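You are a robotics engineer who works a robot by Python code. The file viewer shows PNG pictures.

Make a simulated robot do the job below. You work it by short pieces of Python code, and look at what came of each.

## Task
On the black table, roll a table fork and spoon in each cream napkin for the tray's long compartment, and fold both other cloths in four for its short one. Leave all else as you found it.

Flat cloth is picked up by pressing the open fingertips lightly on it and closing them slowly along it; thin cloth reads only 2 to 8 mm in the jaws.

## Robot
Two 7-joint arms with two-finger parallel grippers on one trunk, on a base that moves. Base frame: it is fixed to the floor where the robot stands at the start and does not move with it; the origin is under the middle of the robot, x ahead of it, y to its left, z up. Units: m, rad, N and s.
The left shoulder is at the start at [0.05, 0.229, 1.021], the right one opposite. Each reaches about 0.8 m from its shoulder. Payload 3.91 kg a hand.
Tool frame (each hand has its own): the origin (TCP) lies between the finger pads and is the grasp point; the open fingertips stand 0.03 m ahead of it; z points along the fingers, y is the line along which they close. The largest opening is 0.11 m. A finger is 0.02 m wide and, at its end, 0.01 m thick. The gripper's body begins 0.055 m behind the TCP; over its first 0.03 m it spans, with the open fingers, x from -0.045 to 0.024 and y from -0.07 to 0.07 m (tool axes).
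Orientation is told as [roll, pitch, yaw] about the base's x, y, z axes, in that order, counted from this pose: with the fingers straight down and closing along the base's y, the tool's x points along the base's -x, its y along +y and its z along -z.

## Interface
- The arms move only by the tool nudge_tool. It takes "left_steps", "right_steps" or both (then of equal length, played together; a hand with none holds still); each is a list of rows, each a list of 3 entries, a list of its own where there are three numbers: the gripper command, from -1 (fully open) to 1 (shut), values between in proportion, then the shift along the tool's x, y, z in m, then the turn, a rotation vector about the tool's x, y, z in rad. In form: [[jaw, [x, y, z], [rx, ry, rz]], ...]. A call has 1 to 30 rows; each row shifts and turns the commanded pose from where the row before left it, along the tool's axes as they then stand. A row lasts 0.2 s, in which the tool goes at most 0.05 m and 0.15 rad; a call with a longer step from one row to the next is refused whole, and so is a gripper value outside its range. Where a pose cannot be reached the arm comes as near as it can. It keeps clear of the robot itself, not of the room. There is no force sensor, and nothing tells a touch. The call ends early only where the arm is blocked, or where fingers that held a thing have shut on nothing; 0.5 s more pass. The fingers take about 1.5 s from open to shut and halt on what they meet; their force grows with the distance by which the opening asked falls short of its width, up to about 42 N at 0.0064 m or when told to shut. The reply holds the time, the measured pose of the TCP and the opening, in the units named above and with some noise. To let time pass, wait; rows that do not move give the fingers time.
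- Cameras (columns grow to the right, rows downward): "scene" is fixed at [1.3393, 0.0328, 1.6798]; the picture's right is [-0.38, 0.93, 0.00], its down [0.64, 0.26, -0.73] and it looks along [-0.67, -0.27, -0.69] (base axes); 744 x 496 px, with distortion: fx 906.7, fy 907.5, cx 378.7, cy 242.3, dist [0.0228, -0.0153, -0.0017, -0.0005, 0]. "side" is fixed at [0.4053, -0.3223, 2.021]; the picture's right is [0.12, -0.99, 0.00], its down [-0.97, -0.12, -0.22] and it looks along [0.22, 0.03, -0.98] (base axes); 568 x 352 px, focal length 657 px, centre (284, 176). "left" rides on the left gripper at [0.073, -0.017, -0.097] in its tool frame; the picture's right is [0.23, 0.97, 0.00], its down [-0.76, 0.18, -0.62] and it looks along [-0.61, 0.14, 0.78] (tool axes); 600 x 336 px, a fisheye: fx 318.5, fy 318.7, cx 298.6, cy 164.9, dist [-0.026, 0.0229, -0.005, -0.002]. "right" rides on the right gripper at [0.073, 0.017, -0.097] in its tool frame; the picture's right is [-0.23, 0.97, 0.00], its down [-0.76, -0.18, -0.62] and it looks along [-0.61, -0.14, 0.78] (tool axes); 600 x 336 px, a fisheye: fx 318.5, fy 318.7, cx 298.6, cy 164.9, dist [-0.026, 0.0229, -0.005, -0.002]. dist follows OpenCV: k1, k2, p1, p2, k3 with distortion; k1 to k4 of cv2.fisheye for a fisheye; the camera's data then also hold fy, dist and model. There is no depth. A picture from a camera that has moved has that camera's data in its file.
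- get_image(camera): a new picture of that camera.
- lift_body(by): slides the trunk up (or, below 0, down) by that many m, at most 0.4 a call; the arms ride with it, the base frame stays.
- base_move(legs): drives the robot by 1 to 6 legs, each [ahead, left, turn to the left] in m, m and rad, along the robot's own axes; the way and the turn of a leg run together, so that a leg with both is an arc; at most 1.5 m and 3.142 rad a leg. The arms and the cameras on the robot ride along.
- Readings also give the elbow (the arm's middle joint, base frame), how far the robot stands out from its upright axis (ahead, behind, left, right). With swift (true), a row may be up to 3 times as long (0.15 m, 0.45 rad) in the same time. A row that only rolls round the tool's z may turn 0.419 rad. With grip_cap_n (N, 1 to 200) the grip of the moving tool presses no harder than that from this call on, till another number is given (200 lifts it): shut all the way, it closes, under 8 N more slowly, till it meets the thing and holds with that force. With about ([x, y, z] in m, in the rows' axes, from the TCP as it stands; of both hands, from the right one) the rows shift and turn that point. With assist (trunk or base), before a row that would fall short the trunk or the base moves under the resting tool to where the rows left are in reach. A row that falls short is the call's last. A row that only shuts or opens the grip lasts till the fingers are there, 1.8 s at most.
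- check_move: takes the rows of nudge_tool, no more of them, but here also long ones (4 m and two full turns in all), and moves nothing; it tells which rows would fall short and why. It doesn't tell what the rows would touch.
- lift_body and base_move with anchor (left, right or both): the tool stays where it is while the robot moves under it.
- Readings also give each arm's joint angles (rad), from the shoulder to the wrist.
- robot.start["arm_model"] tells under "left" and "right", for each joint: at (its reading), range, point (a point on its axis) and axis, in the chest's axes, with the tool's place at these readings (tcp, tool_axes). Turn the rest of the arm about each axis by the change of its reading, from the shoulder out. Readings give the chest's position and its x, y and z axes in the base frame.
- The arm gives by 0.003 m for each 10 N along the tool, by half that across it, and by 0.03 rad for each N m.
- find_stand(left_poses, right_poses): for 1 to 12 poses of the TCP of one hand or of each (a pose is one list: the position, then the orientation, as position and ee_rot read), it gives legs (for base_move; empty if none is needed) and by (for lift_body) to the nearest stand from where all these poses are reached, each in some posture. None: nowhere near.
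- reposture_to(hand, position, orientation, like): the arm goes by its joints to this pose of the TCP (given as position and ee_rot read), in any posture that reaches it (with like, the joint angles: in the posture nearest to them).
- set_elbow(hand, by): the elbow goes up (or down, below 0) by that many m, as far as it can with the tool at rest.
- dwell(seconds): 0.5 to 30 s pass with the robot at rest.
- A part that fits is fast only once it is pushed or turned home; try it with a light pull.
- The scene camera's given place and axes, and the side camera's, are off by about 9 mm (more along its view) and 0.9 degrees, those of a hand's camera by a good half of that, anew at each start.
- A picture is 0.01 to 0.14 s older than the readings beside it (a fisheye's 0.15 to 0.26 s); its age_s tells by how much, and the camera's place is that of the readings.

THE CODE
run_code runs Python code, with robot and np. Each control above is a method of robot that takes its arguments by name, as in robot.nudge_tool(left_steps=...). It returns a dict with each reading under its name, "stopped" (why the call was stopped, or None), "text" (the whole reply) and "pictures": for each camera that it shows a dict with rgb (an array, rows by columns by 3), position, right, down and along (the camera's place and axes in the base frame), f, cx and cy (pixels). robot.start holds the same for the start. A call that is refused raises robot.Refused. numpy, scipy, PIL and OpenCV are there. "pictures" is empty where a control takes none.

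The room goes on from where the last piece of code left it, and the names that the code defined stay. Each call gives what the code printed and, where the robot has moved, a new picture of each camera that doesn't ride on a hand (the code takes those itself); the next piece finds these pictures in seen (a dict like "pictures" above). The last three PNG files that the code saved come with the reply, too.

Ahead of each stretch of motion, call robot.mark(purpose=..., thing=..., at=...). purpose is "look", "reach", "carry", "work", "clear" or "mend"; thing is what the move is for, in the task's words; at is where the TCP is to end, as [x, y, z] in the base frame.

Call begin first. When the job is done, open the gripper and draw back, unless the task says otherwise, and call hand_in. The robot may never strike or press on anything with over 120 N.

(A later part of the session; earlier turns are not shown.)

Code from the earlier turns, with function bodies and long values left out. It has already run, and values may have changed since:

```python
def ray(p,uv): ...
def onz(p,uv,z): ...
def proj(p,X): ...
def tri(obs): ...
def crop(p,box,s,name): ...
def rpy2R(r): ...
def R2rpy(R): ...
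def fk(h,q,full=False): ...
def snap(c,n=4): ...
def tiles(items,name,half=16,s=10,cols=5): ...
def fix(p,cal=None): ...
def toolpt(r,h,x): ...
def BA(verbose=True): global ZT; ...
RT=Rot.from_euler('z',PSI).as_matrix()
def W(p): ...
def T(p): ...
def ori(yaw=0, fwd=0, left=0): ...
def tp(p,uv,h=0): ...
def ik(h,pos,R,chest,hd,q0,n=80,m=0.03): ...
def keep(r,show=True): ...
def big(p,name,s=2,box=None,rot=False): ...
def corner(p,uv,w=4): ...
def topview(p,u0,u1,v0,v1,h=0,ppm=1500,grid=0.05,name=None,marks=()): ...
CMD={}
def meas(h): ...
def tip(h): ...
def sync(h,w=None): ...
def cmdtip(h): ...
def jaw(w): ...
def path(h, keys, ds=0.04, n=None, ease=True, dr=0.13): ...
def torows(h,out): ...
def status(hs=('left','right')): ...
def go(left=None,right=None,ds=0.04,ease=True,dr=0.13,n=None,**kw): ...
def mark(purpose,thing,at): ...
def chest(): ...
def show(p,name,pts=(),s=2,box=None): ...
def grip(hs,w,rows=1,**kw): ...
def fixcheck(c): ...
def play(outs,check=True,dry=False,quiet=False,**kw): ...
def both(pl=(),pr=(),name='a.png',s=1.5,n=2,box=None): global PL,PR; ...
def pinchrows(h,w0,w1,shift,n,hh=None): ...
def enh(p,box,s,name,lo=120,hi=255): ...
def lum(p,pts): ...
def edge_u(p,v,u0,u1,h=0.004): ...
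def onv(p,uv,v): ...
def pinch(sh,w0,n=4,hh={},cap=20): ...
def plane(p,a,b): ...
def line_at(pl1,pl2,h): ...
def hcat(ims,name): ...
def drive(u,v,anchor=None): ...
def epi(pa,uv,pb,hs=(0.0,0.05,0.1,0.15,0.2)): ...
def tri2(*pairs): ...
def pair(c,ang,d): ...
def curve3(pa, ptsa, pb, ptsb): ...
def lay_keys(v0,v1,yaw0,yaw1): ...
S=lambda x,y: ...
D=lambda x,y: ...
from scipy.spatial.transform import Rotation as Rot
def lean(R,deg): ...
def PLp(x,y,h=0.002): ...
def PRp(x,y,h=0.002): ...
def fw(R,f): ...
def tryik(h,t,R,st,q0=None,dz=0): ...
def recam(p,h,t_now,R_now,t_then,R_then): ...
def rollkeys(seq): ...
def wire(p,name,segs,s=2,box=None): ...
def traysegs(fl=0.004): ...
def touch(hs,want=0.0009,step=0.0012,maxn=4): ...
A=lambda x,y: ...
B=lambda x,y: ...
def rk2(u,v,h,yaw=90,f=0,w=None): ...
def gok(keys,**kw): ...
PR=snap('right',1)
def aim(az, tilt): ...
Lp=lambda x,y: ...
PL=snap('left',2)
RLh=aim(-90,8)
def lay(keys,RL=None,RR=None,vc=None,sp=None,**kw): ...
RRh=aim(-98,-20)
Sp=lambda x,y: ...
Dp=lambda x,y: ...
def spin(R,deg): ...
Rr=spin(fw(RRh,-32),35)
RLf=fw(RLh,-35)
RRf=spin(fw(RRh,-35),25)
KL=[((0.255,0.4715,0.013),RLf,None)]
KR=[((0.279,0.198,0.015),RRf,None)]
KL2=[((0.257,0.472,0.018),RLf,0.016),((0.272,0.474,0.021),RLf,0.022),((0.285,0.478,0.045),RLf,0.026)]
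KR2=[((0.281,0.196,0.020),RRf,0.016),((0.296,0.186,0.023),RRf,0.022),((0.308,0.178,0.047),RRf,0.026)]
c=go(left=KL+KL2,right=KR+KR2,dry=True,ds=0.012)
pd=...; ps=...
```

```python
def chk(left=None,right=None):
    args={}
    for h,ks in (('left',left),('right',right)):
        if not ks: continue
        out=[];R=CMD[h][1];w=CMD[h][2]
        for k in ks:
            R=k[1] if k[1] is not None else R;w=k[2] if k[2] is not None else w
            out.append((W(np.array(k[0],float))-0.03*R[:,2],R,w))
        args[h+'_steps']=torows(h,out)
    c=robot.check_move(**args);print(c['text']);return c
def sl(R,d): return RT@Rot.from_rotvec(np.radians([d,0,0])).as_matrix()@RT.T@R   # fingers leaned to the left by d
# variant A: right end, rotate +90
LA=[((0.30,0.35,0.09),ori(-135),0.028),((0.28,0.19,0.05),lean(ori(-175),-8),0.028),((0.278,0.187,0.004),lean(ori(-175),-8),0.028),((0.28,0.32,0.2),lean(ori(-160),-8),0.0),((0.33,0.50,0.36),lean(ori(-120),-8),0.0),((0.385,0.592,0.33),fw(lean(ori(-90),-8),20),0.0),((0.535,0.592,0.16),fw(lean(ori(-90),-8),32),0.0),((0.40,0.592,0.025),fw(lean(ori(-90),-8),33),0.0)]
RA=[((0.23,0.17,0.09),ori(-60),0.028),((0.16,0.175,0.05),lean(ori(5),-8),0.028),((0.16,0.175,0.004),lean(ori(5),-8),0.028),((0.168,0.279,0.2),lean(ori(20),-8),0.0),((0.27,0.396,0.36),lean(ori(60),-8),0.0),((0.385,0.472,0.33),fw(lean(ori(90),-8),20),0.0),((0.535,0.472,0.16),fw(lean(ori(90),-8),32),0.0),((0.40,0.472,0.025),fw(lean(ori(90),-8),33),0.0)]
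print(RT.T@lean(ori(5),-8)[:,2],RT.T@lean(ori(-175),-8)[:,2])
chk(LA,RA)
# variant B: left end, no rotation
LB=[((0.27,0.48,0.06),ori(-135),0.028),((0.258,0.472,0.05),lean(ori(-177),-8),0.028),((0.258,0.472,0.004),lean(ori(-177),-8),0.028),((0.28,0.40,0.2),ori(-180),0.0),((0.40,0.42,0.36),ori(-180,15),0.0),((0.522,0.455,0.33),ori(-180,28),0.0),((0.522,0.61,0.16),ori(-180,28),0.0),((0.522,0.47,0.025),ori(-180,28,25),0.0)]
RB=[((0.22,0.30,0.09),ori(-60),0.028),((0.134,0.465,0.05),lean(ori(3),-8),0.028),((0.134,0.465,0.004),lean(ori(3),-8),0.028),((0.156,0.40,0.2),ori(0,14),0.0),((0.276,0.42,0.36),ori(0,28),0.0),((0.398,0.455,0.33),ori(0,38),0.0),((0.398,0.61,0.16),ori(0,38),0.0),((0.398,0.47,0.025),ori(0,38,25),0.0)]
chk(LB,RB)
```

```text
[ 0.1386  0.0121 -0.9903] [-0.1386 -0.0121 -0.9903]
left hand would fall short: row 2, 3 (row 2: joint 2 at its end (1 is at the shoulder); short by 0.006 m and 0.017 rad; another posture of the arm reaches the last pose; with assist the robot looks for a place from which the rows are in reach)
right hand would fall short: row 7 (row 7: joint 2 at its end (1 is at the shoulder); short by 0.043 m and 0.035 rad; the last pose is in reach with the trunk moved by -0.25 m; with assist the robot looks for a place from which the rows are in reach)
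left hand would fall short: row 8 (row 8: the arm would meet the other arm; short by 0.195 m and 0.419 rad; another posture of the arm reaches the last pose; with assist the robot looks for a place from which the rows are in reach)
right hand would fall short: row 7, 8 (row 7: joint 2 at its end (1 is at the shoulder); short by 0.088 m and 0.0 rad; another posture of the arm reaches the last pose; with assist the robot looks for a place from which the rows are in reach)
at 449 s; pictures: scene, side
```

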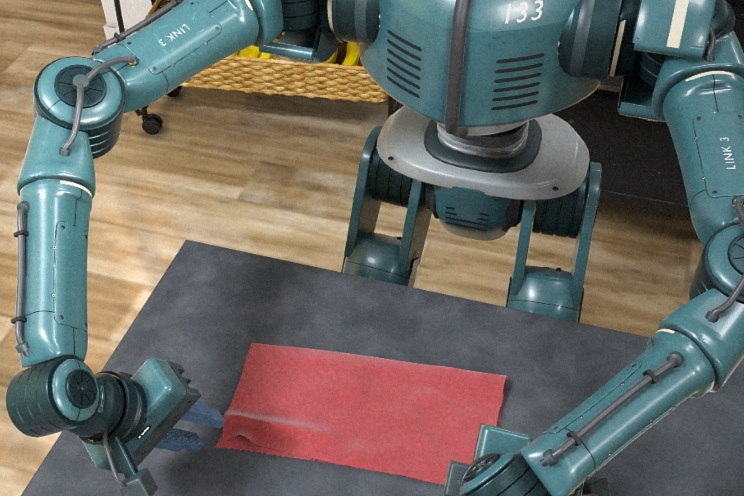

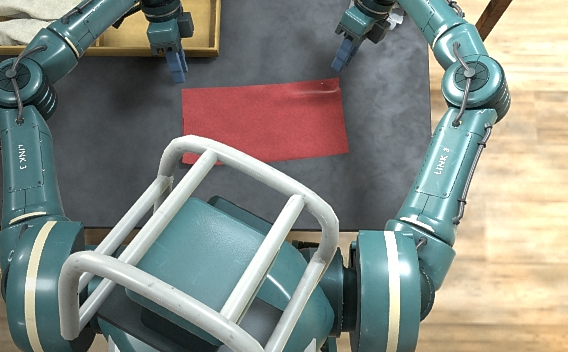

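```python
def shiftk(K,dv,du=0): return [((k[0][0]+du,k[0][1]+dv,k[0][2]),)+tuple(k[1:]) for k in K]
for vb in (0.48,0.52):
  for fl,fr in [(28,38),(24,30),(30,30)]:
    LB=[((0.27,0.53,0.06),ori(-135),0.028),((0.258,0.472,0.05),lean(ori(-177),-8),0.028),((0.258,0.472,0.004),lean(ori(-177),-8),0.028),((0.28,0.40,0.2),ori(-180),0.0),((0.40,0.42,0.36),ori(-180,15),0.0),((0.522,0.455,0.33),ori(-180,fl),0.0),((0.522,0.61,0.16),ori(-180,fl),0.0),((0.522,0.47,0.025),ori(-180,fl,25),0.0)]
    RB=[((0.22,0.36,0.09),ori(-60),0.028),((0.134,0.465,0.05),lean(ori(3),-8),0.028),((0.134,0.465,0.004),lean(ori(3),-8),0.028),((0.156,0.40,0.2),ori(0,14),0.0),((0.276,0.42,0.36),ori(0,28),0.0),((0.398,0.455,0.33),ori(0,fr),0.0),((0.398,0.61,0.16),ori(0,fr),0.0),((0.398,0.47,0.025),ori(0,fr,25),0.0)]
    print(vb,fl,fr);chk(shiftk(LB,0.3617-vb),shiftk(RB,0.3617-vb))
```

```text
0.48 28 38
left hand would fall short: row 6, 8 (row 6: the arm would meet the other arm; short by 0.057 m and 0.087 rad; no clear posture reaches the last pose from here; it does with the base 0.071 m ahead and -0.071 to the left; with assist the robot looks for a place from which the rows are in reach)
right hand would fall short: row 6 (row 6: the arm would meet the other arm; short by 0.052 m and 0.07 rad; another posture of the arm reaches the last pose; with assist the robot looks for a place from which the rows are in reach)
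0.48 24 30
left hand would fall short: row 6, 7, 8 (row 6: joint 2 at its end (1 is at the shoulder); short by 0.078 m and 0.105 rad; no clear posture reaches the last pose from here; it does with the base 0.1 m ahead and 0.0 to the left and the trunk moved by -0.15; with assist the robot looks for a place from which the rows are in reach)
right hand would fall short: row 6, 7 (row 6: the arm would meet the other arm; short by 0.073 m and 0.017 rad; another posture of the arm reaches the last pose; with assist the robot looks for a place from which the rows are in reach)
0.48 30 30
left hand would fall short: row 6, 8 (row 6: joint 2 at its end (1 is at the shoulder); short by 0.034 m and 0.07 rad; no clear posture reaches the last pose from here; it does with the base 0.071 m ahead and -0.071 to the left; with assist the robot looks for a place from which the rows are in reach)
0.52 28 38
left hand would fall short: row 5, 6, 7, 8 (row 5: joint 2 at its end (1 is at the shoulder); short by 0.014 m and 0.017 rad; no clear posture reaches the last pose from here; it does with the base 0.071 m ahead and -0.071 to the left and the trunk moved by -0.15; with assist the robot looks for a place from which the rows are in reach)
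right hand would fall short: row 6, 7 (row 6: the arm would meet the other arm; short by 0.06 m and 0.07 rad; another posture of the arm reaches the last pose; with assist the robot looks for a place from which the rows are in reach)
0.52 24 30
left hand would fall short: row 5, 6, 7, 8 (row 5: joint 2 at its end (1 is at the shoulder); short by 0.014 m and 0.017 rad; no clear posture reaches the last pose from here; it does with the base 0.2 m ahead and 0.0 to the left; with assist the robot looks for a place from which the rows are in reach)
right hand would fall short: row 6, 7 (row 6: the arm would meet the other arm; short by 0.08 m and 0.035 rad; another posture of the arm reaches the last pose; with assist the robot looks for a place from which the rows are in reach)
0.52 30 30
left hand would fall short: row 5, 6, 7, 8 (row 5: joint 2 at its end (1 is at the shoulder); short by 0.014 m and 0.017 rad; no clear posture reaches the last pose from here; it does with the base 0.071 m ahead and -0.071 to the left and the trunk moved by -0.15; with assist the robot looks for a place from which the rows are in reach)
right hand would fall short: row 6, 7 (row 6: the arm would meet the other arm; short by 0.076 m and 0.017 rad; another posture of the arm reaches the last pose; with assist the robot looks for a place from which the rows are in reach)
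at 449 s; pictures: scene, side
```

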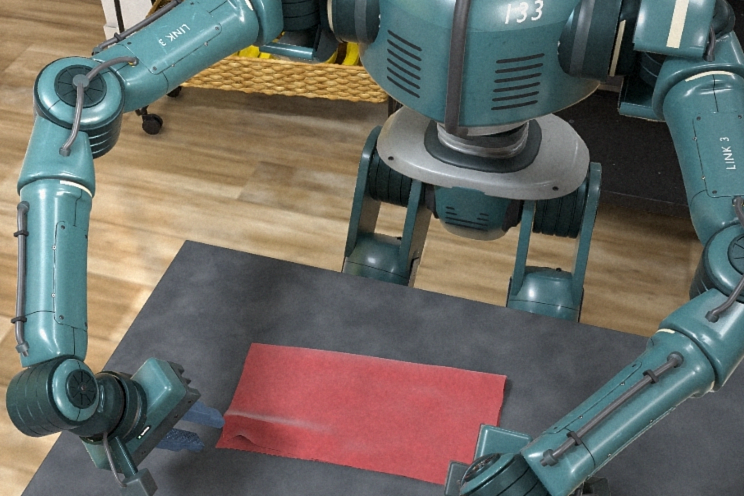

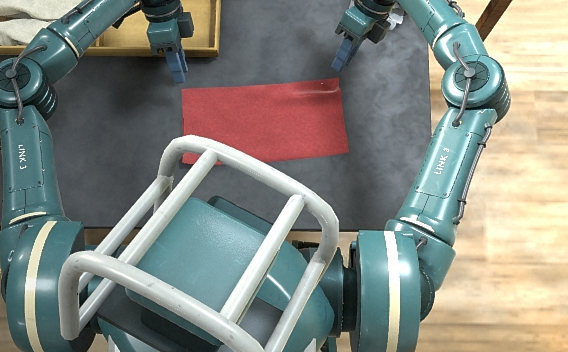

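```python
for ll,lr in [(0,-14),(5,-20),(-3,-12)]:
    LA=[((0.30,0.35,0.09),ori(-135),0.028),((0.278,0.19,0.04),lean(ori(-174),ll),0.028),((0.278,0.187,0.004),lean(ori(-174),ll),0.028),((0.27,0.32,0.2),lean(ori(-160),ll),0.0),((0.27,0.43,0.345),lean(ori(-120),ll),0.0),((0.27,0.46,0.345),lean(ori(-90),ll),0.0)]
    RA=[((0.22,0.15,0.09),ori(-60),0.028),((0.16,0.175,0.04),lean(ori(6),lr),0.028),((0.16,0.175,0.004),lean(ori(6),lr),0.028),((0.158,0.279,0.2),lean(ori(20),lr),0.0),((0.21,0.326,0.345),lean(ori(60),lr),0.0),((0.27,0.34,0.345),lean(ori(90),lr),0.0)]
    print(ll,lr);chk(LA,RA)
ll,lr=0,-14
for vb in (0.47,0.50,0.53):
    LT=[((0.30,0.62,0.3),ori(-90),0.0),((0.385,0.592,0.33),fw(lean(ori(-90),ll),20),0.0),((0.535,0.592,0.16),fw(lean(ori(-90),ll),35),0.0),((0.47,0.592,0.11),fw(lean(ori(-90),ll),35),0.0),((0.40,0.592,0.025),fw(lean(ori(-90),ll),33),0.0)]
    RT_=[((0.30,0.40,0.3),ori(0),0.0),((0.385,0.472,0.33),fw(lean(ori(90),lr),20),0.0),((0.535,0.472,0.16),fw(lean(ori(90),lr),35),0.0),((0.47,0.472,0.11),fw(lean(ori(90),lr),35),0.0),((0.40,0.472,0.025),fw(lean(ori(90),lr),33),0.0)]
    print(vb);chk(shiftk(LT,0.3617-vb),shiftk(RT_,0.3617-vb))
```

```text
0 -14
every row is in reach
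5 -20
every row is in reach
-3 -12
left hand would fall short: row 3 (row 3: joint 2 at its end (1 is at the shoulder); short by 0.012 m and 0.0 rad; another posture of the arm reaches the last pose; with assist the robot looks for a place from which the rows are in reach)
0.47
every row is in reach
0.5
every row is in reach
0.53
every row is in reach
at 449 s; pictures: scene, side
```

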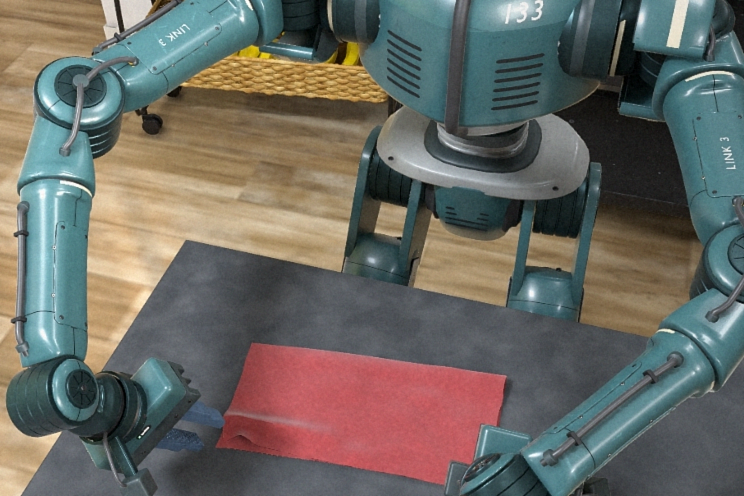

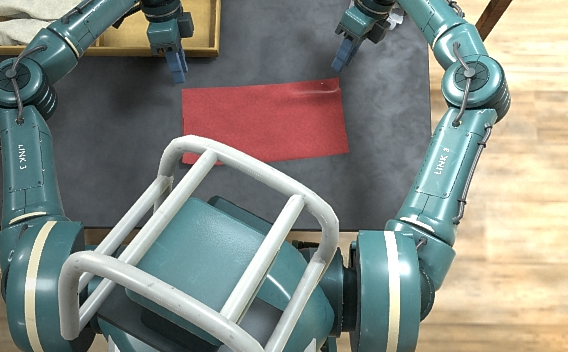

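```python
ll,lr=3,-16
RLp=lean(ori(-173.6),ll);RRp=lean(ori(6.4),lr)
mark('reach','red cloth, short end',(0.22,0.18,0.004))
LA=[((0.29,0.41,0.085),ori(-120,-12),0.028),((0.282,0.28,0.07),lean(ori(-155),ll),0.028),((0.2777,0.1877,0.032),RLp,0.028)]
RA=[((0.25,0.15,0.085),ori(-80,-10),0.028),((0.175,0.155,0.07),lean(ori(-30),-8),0.028),((0.1596,0.1735,0.032),RRp,0.028)]
c=go(left=LA,right=RA,dry=True,ds=0.04,dr=0.148)
if fixcheck(c):
    go(left=LA,right=RA,ds=0.04,dr=0.148)
    both([(0.299,0.177,0.002),(0.2777,0.1877,0.002)],[(0.147,0.160,0.003),(0.1596,0.1735,0.002)],name='a.png',n=2)
```

```text
19 every row is in reach
t 453.8 rows 19
left tip [0.277 0.188 0.032] meas-cmd mm [-0.7  0.3 -0. ] rot [-0.     0.003 -0.006] w 0.0277 q [1.408, -0.37, -1.693, 0.846, 1.45, -1.414, -1.792]
right tip [0.1591 0.1743 0.0321] meas-cmd mm [-0.5  0.8  0.1] rot [-0.     0.002  0.004] w 0.0277 q [1.724, 0.934, -2.19, 2.424, 0.942, -1.152, 1.527]
at 454 s; pictures: scene, side, a.png
```

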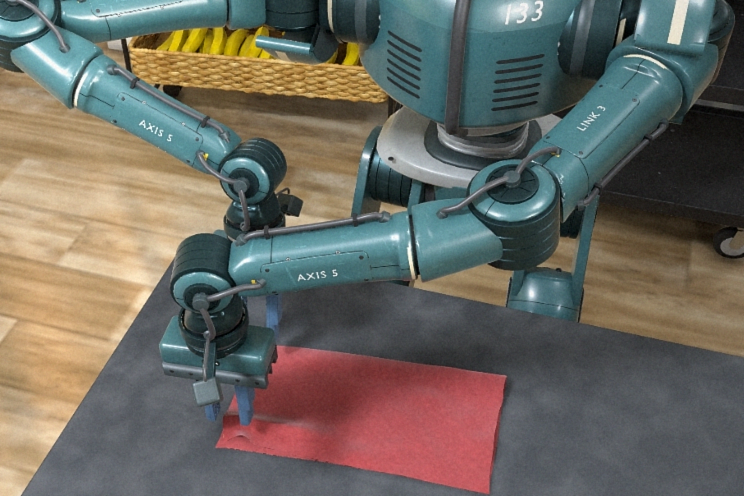

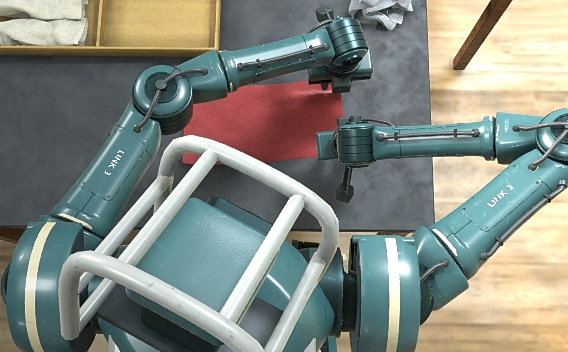

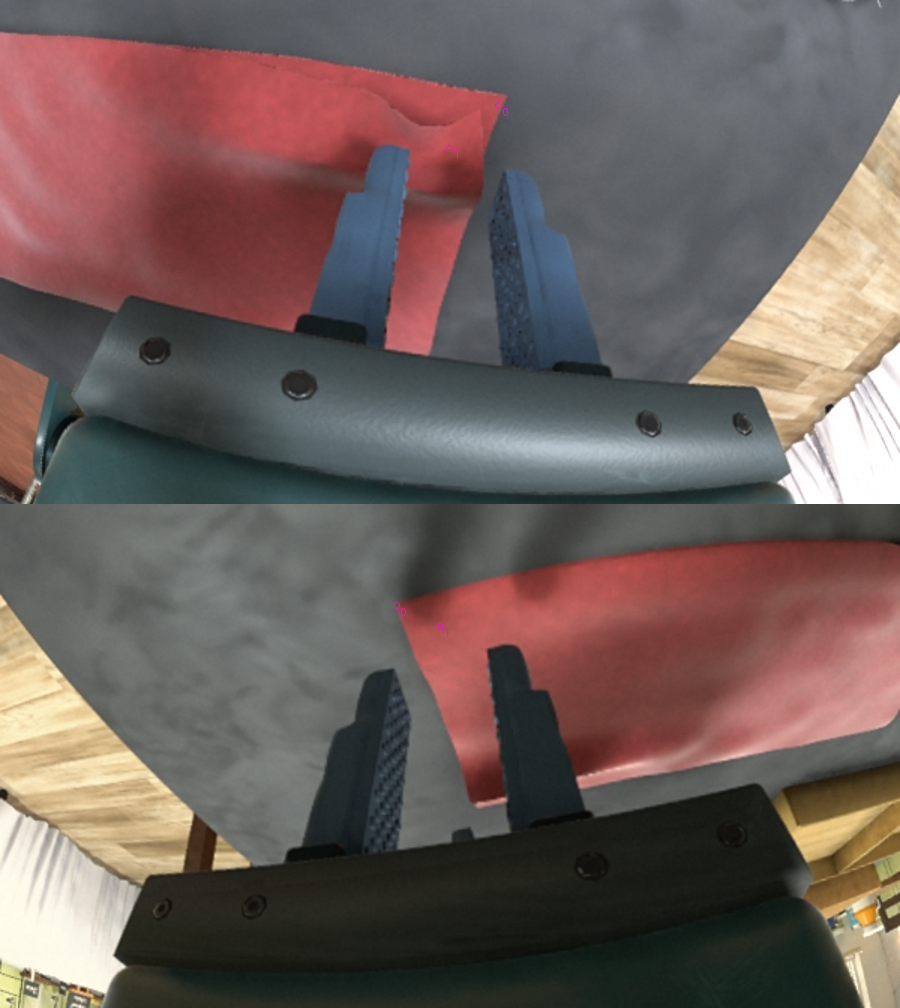

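```python
print(PLp(505,96),PLp(481,110,0.004),PRp(394,600,0.003))
go(left=[((0.2795,0.187,0.0035),RLp,0.028)],right=[((0.1596,0.1735,0.0068),RRp,0.028)],n=3)
both(name='a.png',n=2)
```

```text
[0.303  0.1759 0.002 ] [0.2958 0.1823 0.004 ] [0.1447 0.1598 0.003 ]
t 454.8 rows 3
left tip [0.2792 0.1879 0.0051] meas-cmd mm [-0.3  0.9  1.6] rot [ 0.    -0.001 -0.004] w 0.0277 q [1.351, -0.393, -1.717, 0.782, 1.419, -1.372, -1.822]
right tip [0.1591 0.174  0.0077] meas-cmd mm [-0.5  0.5  0.9] rot [-0.     0.001  0.002] w 0.0277 q [1.628, 0.922, -2.19, 2.382, 0.853, -1.136, 1.546]
at 455 s; pictures: scene, side, a.png
```

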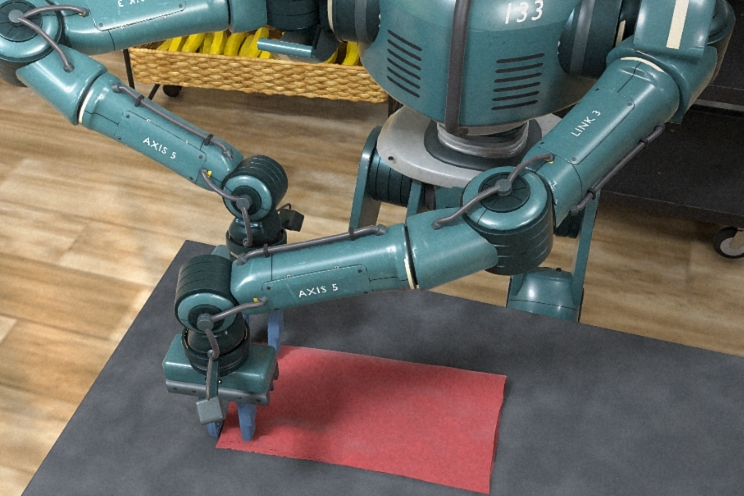

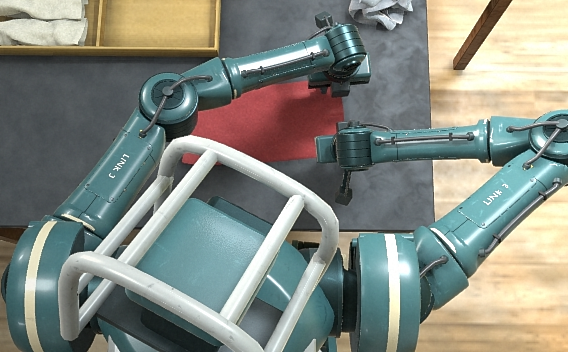

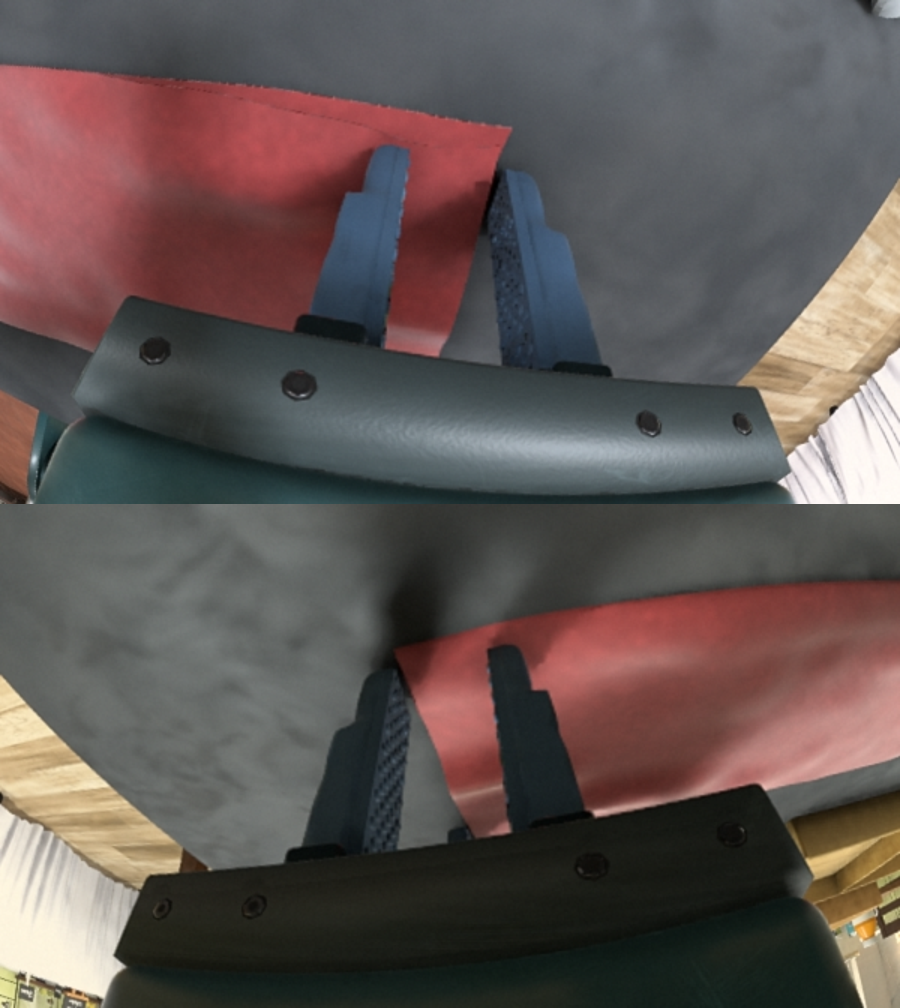

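```python
pinch({'left':(0,0,0),'right':(0,0,0)},0.028,n=5)
both(name='a.png',n=2,s=3,box=(150,20,450,200))
```

```text
t 471.4 rows 6
left tip [0.2788 0.1869 0.0052] meas-cmd mm [-0.7 -0.1  1.7] rot [-0.002 -0.002 -0.004] w 0.0017 q [1.351, -0.393, -1.716, 0.785, 1.414, -1.37, -1.819]
right tip [0.1592 0.1743 0.008 ] meas-cmd mm [-0.4  0.8  1.2] rot [-0.001 -0.004  0.002] w 0.0 q [1.625, 0.922, -2.189, 2.386, 0.845, -1.141, 1.55]
at 471 s; pictures: scene, side, a.png
```

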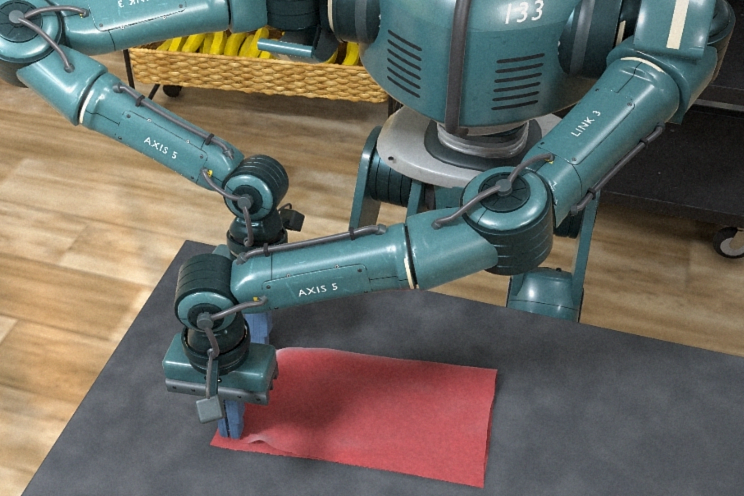

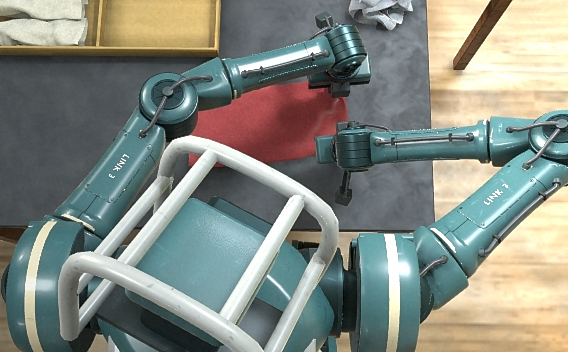

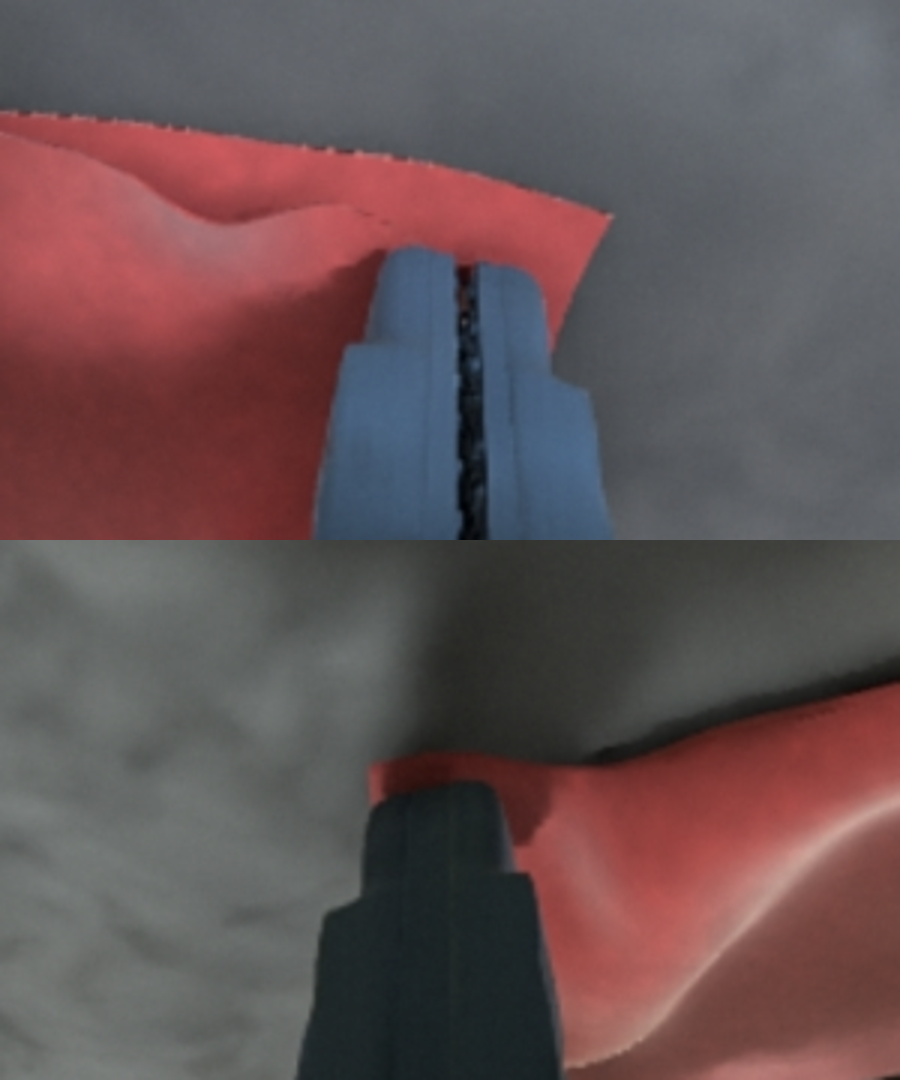

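```python
mark('mend','red cloth, short end',(0.22,0.18,0.004))
go(left=[((0.2795,0.186,0.009),RLp,0.014),((0.279,0.184,0.016),RLp,0.031)],right=[((0.1596,0.174,0.012),RRp,0.014),((0.1596,0.175,0.018),RRp,0.031)],n=4)
both(name='a.png',n=2,s=2.5,box=(100,20,500,220))
```

```text
t 472.6 rows 4
left tip [0.279  0.1848 0.0158] meas-cmd mm [ 0.   0.8 -0.2] rot [-0.002 -0.002 -0.001] w 0.0307 q [1.368, -0.396, -1.7, 0.789, 1.419, -1.389, -1.812]
right tip [0.1595 0.1749 0.0179] meas-cmd mm [-0.1 -0.1 -0.1] rot [-0.001 -0.004  0.002] w 0.0307 q [1.649, 0.93, -2.173, 2.403, 0.88, -1.157, 1.539]
at 473 s; pictures: scene, side, a.png
```

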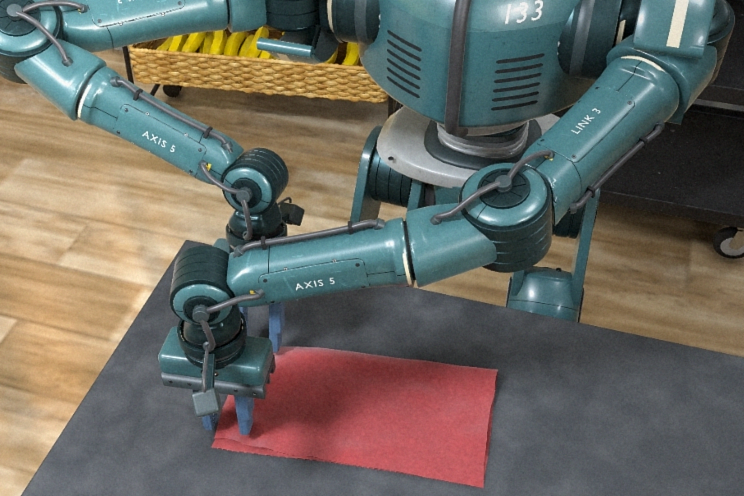

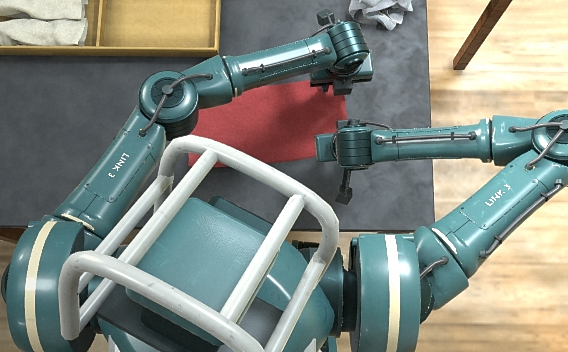

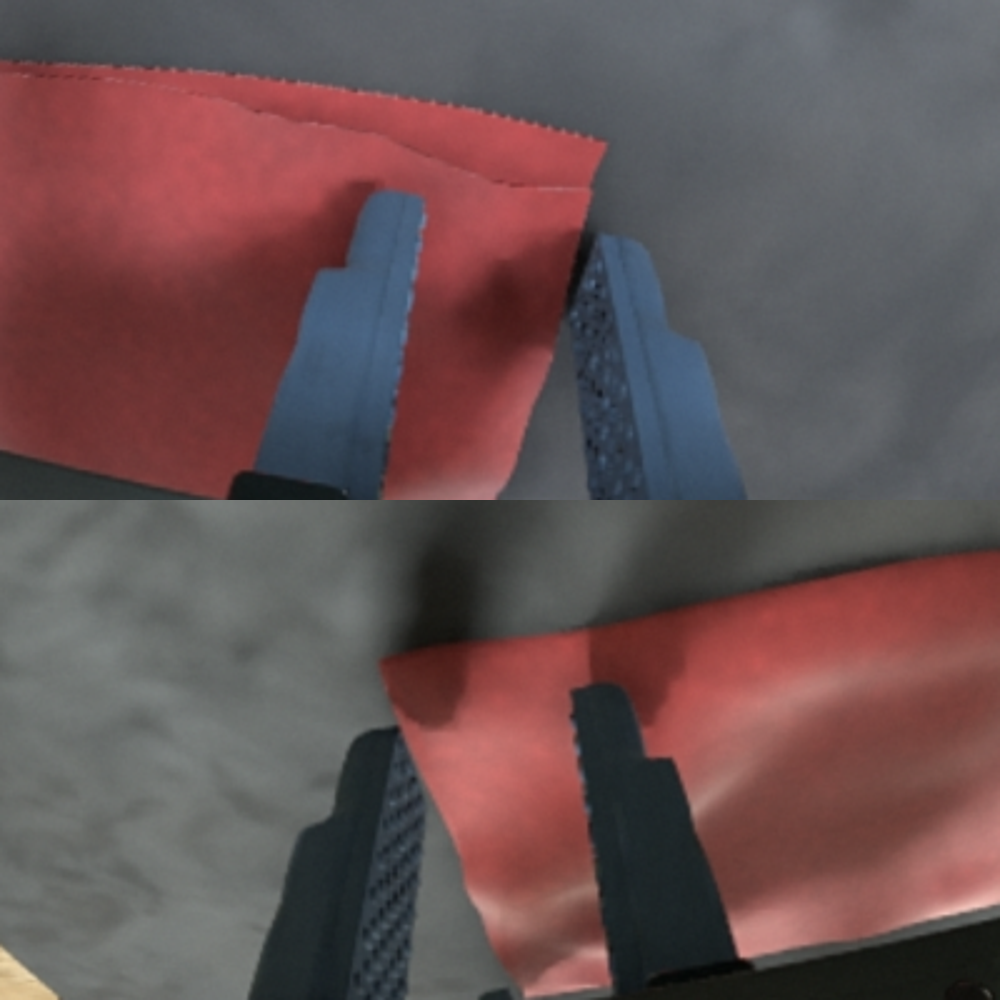

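```python
LP=lambda x,y,h=0.003: tp(PL,(100+x/2.5,20+y/2.5),h)[0]
RP=lambda x,y,h=0.003: tp(PR,(100+x/2.5,20+(y-500)/2.5),h)[0]
print('L bottom',LP(607,143,0.002),'top',LP(591,188,0.004),'edge',LP(570,290,0.004),LP(553,355,0.004),'tophem',LP(505,185,0.004),LP(385,137,0.005))
print('R corner',RP(379,661),'edge',RP(410,740),RP(450,830),'fold',RP(590,628,0.005))
ps=snap('scene',3);topview(ps,0.05,0.40,0.10,0.60,h=0.003,ppm=2000,grid=0.05,name='b.png')
```

```text
L bottom [0.3042 0.1711 0.002 ] top [0.2951 0.1709 0.004 ] edge [0.2724 0.1661 0.004 ] [0.256  0.1634 0.004 ] tophem [0.29   0.1868 0.004 ] [0.2926 0.2115 0.005 ]
R corner [0.146 0.155 0.003] edge [0.1686 0.1568 0.003 ] [0.2008 0.1604 0.003 ] fold [0.1426 0.1952 0.005 ]
at 473 s; pictures: b.png
```

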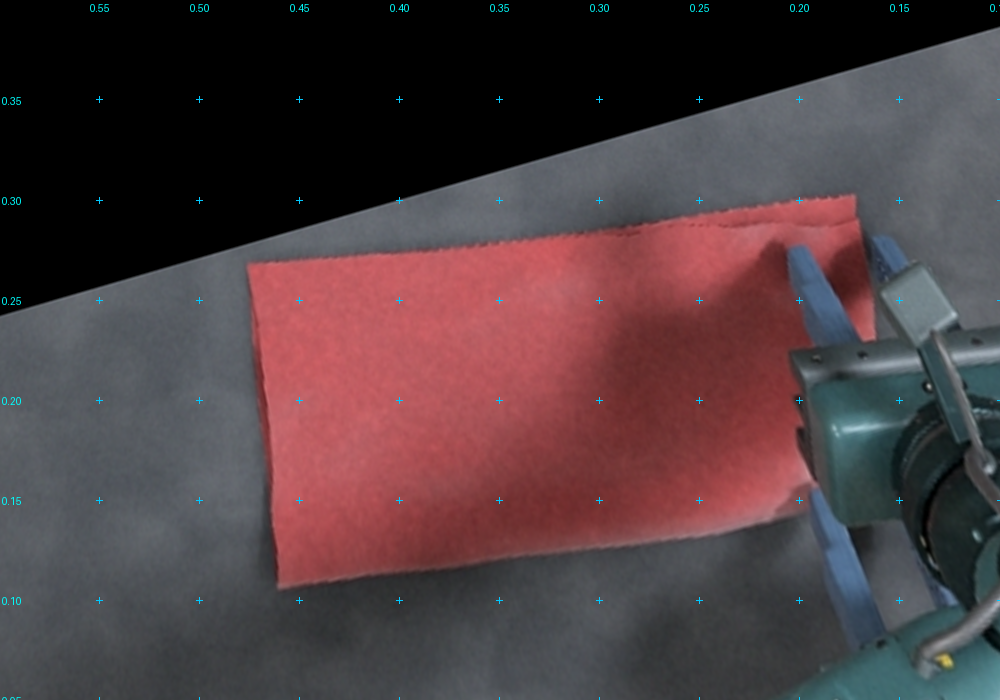

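```python
go(left=[((0.281,0.1905,0.011),RLp,0.033),((0.281,0.1905,0.003),RLp,0.033)],right=[((0.161,0.179,0.013),RRp,0.033),((0.161,0.179,0.006),RRp,0.033)],n=3)
pinch({'left':(-0.002,0,0),'right':(0.002,0,0)},0.033,n=6)
both(name='a.png',n=2,s=3,box=(150,20,450,200))
```

```text
t 474.0 rows 3
left tip [0.2808 0.1903 0.0052] meas-cmd mm [-0.2 -0.2  2.2] rot [-0.005 -0.002 -0.001] w 0.0327 q [1.365, -0.38, -1.738, 0.801, 1.443, -1.356, -1.812]
right tip [0.161  0.18   0.0077] meas-cmd mm [0.  1.  1.7] rot [ 0.    -0.002  0.005] w 0.033 q [1.616, 0.902, -2.171, 2.375, 0.857, -1.147, 1.553]
t 482.0 rows 7
left tip [0.2788 0.1905 0.0053] meas-cmd mm [-0.2 -0.   2.3] rot [-0.003  0.     0.001] w 0.0017 q [1.365, -0.379, -1.737, 0.81, 1.44, -1.36, -1.803]
right tip [0.1624 0.18   0.0078] meas-cmd mm [-0.6  1.   1.8] rot [ 0.005 -0.006  0.006] w 0.0 q [1.614, 0.906, -2.168, 2.375, 0.852, -1.143, 1.55]
at 482 s; pictures: scene, side, a.png
```

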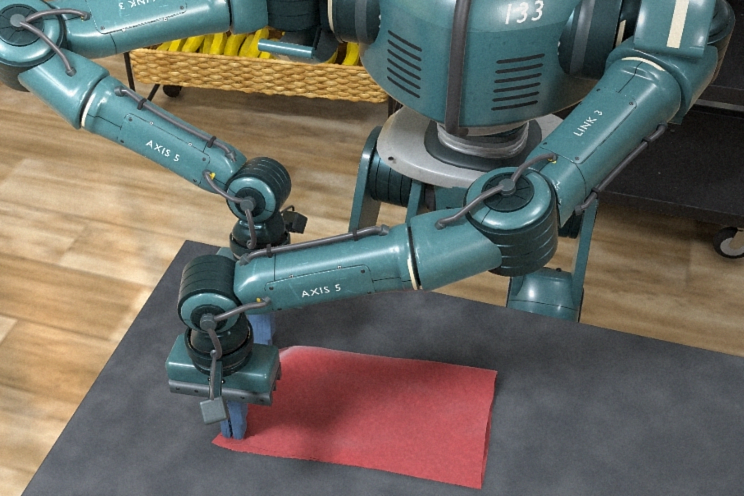

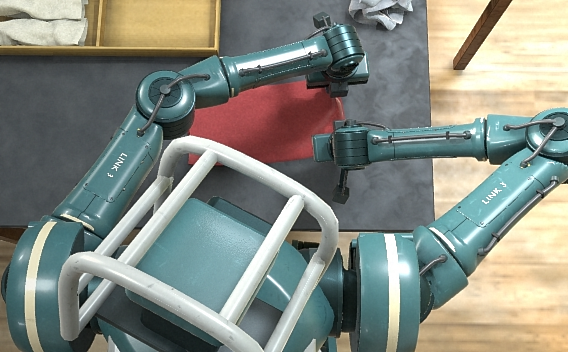

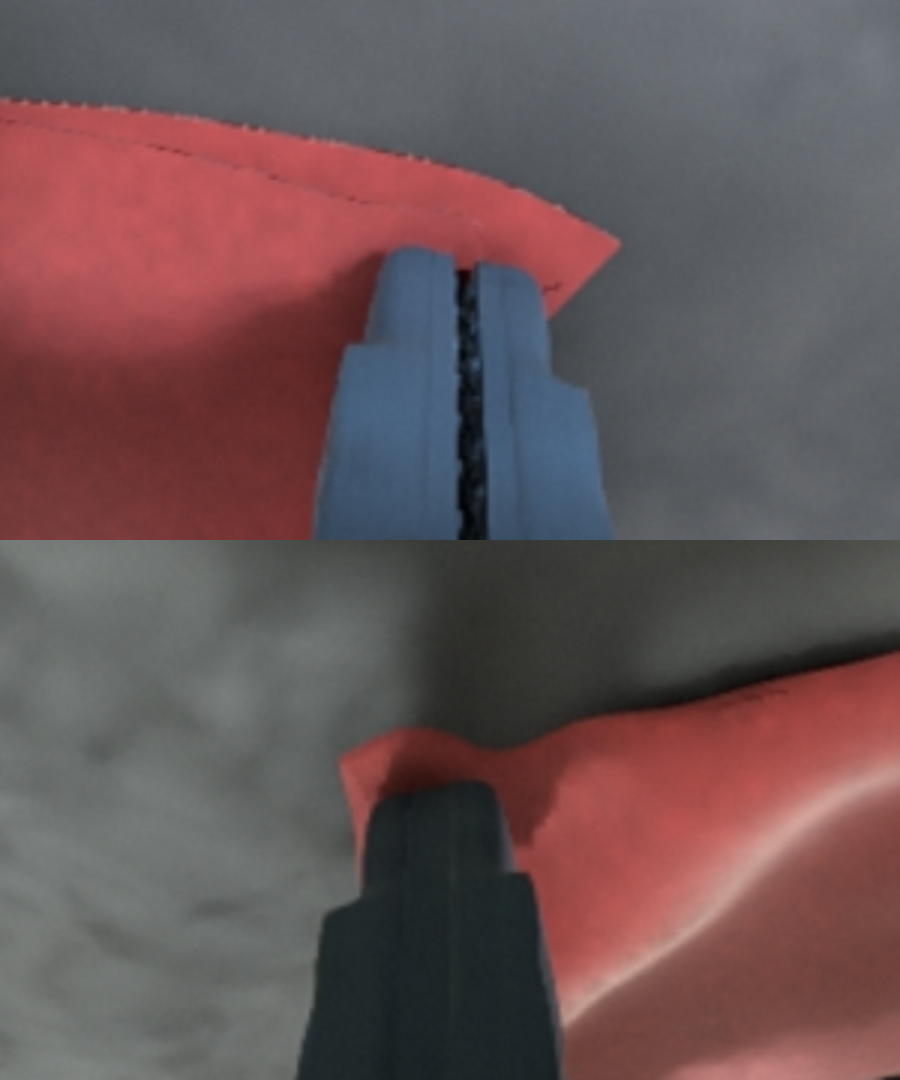

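```python
RRp=lean(ori(6.4),-2)
K=[((0.160,0.179,0.014),lean(ori(6.4),-12),0.016),((0.150,0.179,0.017),RRp,0.036)]
c=go(right=K+[((0.147,0.179,0.004),RRp,0.036),((0.156,0.179,0.004),RRp,0.0)],dry=True)
if fixcheck(c):
    go(right=K,n=4)
    both(name='a.png',n=2,s=2.5,box=(100,20,500,220))
```

```text
6 every row is in reach
t 483.1 rows 4
right tip [0.1498 0.1791 0.0172] meas-cmd mm [-0.2  0.1  0.2] rot [-0.003 -0.002 -0.002] w 0.0356 q [1.693, 0.852, -2.135, 2.265, 1.279, -1.155, 1.347]
at 483 s; pictures: scene, side, a.png
```

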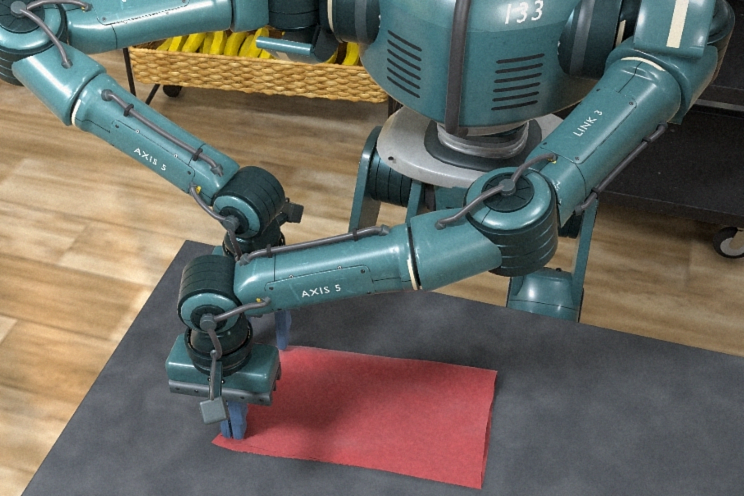

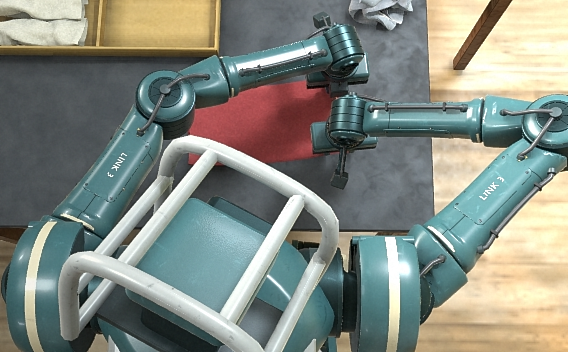

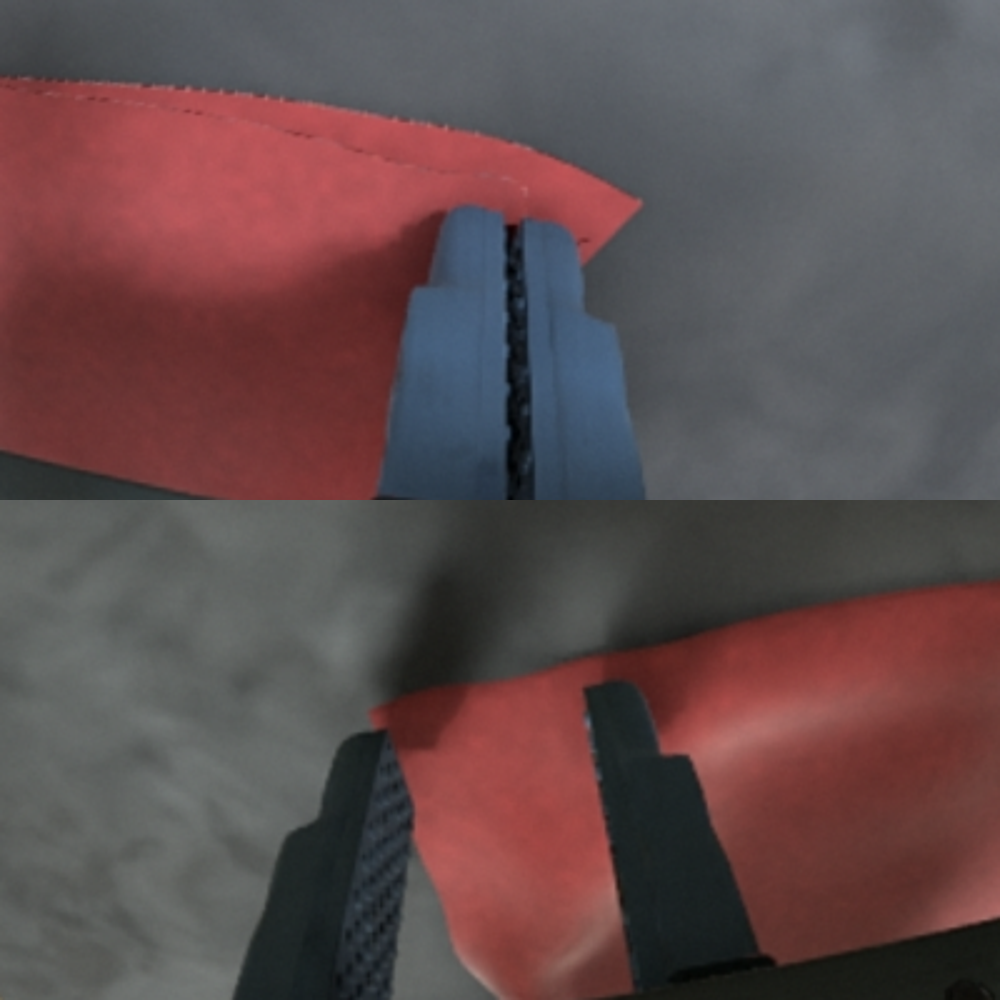

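```python
c0=RP(370,712);print(c0,RP(415,830),RP(590,657,0.004))
vv=c0[1]+0.008+0.017
go(right=[((c0[0]+0.002,vv,0.011),RRp,0.034),((c0[0]+0.002,vv,0.004),RRp,0.034)],n=2)
pinch({'right':(0.009,0.001,0)},0.034,n=6)
both(name='a.png',n=2,s=3,box=(150,20,450,200))
```

```text
[0.146 0.154 0.003] [0.1776 0.1576 0.003 ] [0.1385 0.1992 0.004 ]
t 484.1 rows 2
right tip [0.1478 0.1798 0.0052] meas-cmd mm [-0.2  0.8  1.2] rot [-0.002 -0.007 -0.   ] w 0.033 q [1.66, 0.843, -2.145, 2.257, 1.234, -1.14, 1.363]
t 485.8 rows 7
right tip [0.1566 0.181  0.0051] meas-cmd mm [-0.3  1.   1.1] rot [-0.002 -0.005  0.007] w 0.002 q [1.658, 0.833, -2.136, 2.225, 1.257, -1.136, 1.333]
at 486 s; pictures: scene, side, a.png
```

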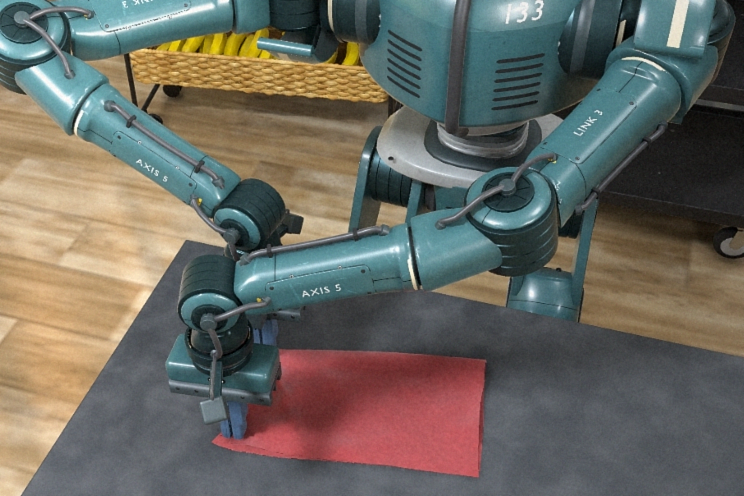

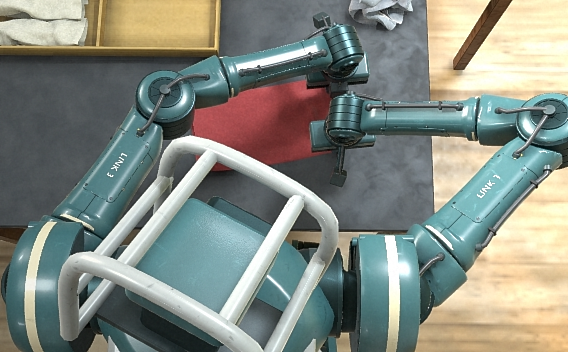

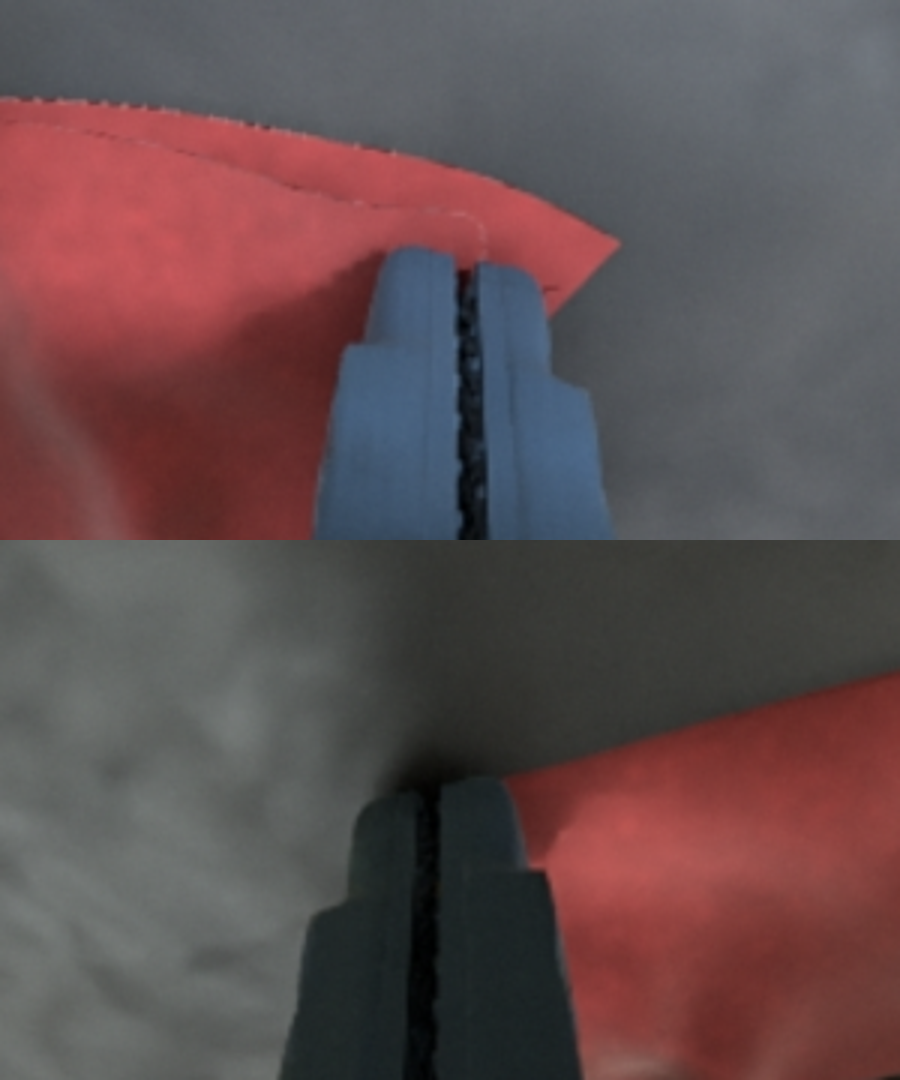

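```python
mark('carry','red cloth',(0.27,0.40,0.345))
go(left=[((0.28,0.20,0.03),RLp,None),((0.281,0.225,0.075),RLp,None)],right=[((0.155,0.189,0.03),RRp,None),((0.153,0.21,0.075),lean(ori(6.4),-6),None)],ds=0.025)
both(name='a.png',n=2);ps=snap('scene',2);show(ps,'b.png',s=3,box=(160,280,540,496))
```

```text
t 487.9 rows 5
left tip [0.2807 0.2251 0.0756] meas-cmd mm [-0.3  0.1  0.6] rot [-0.002  0.001  0.001] w 0.0017 q [1.492, -0.209, -1.644, 1.082, 1.482, -1.475, -1.724]
right tip [0.1529 0.2103 0.0746] meas-cmd mm [-0.1  0.3 -0.4] rot [-0.     0.004  0.002] w 0.002 q [1.798, 0.791, -2.028, 2.339, 1.375, -1.236, 1.443]
at 488 s; pictures: scene, side, a.png, b.png
```

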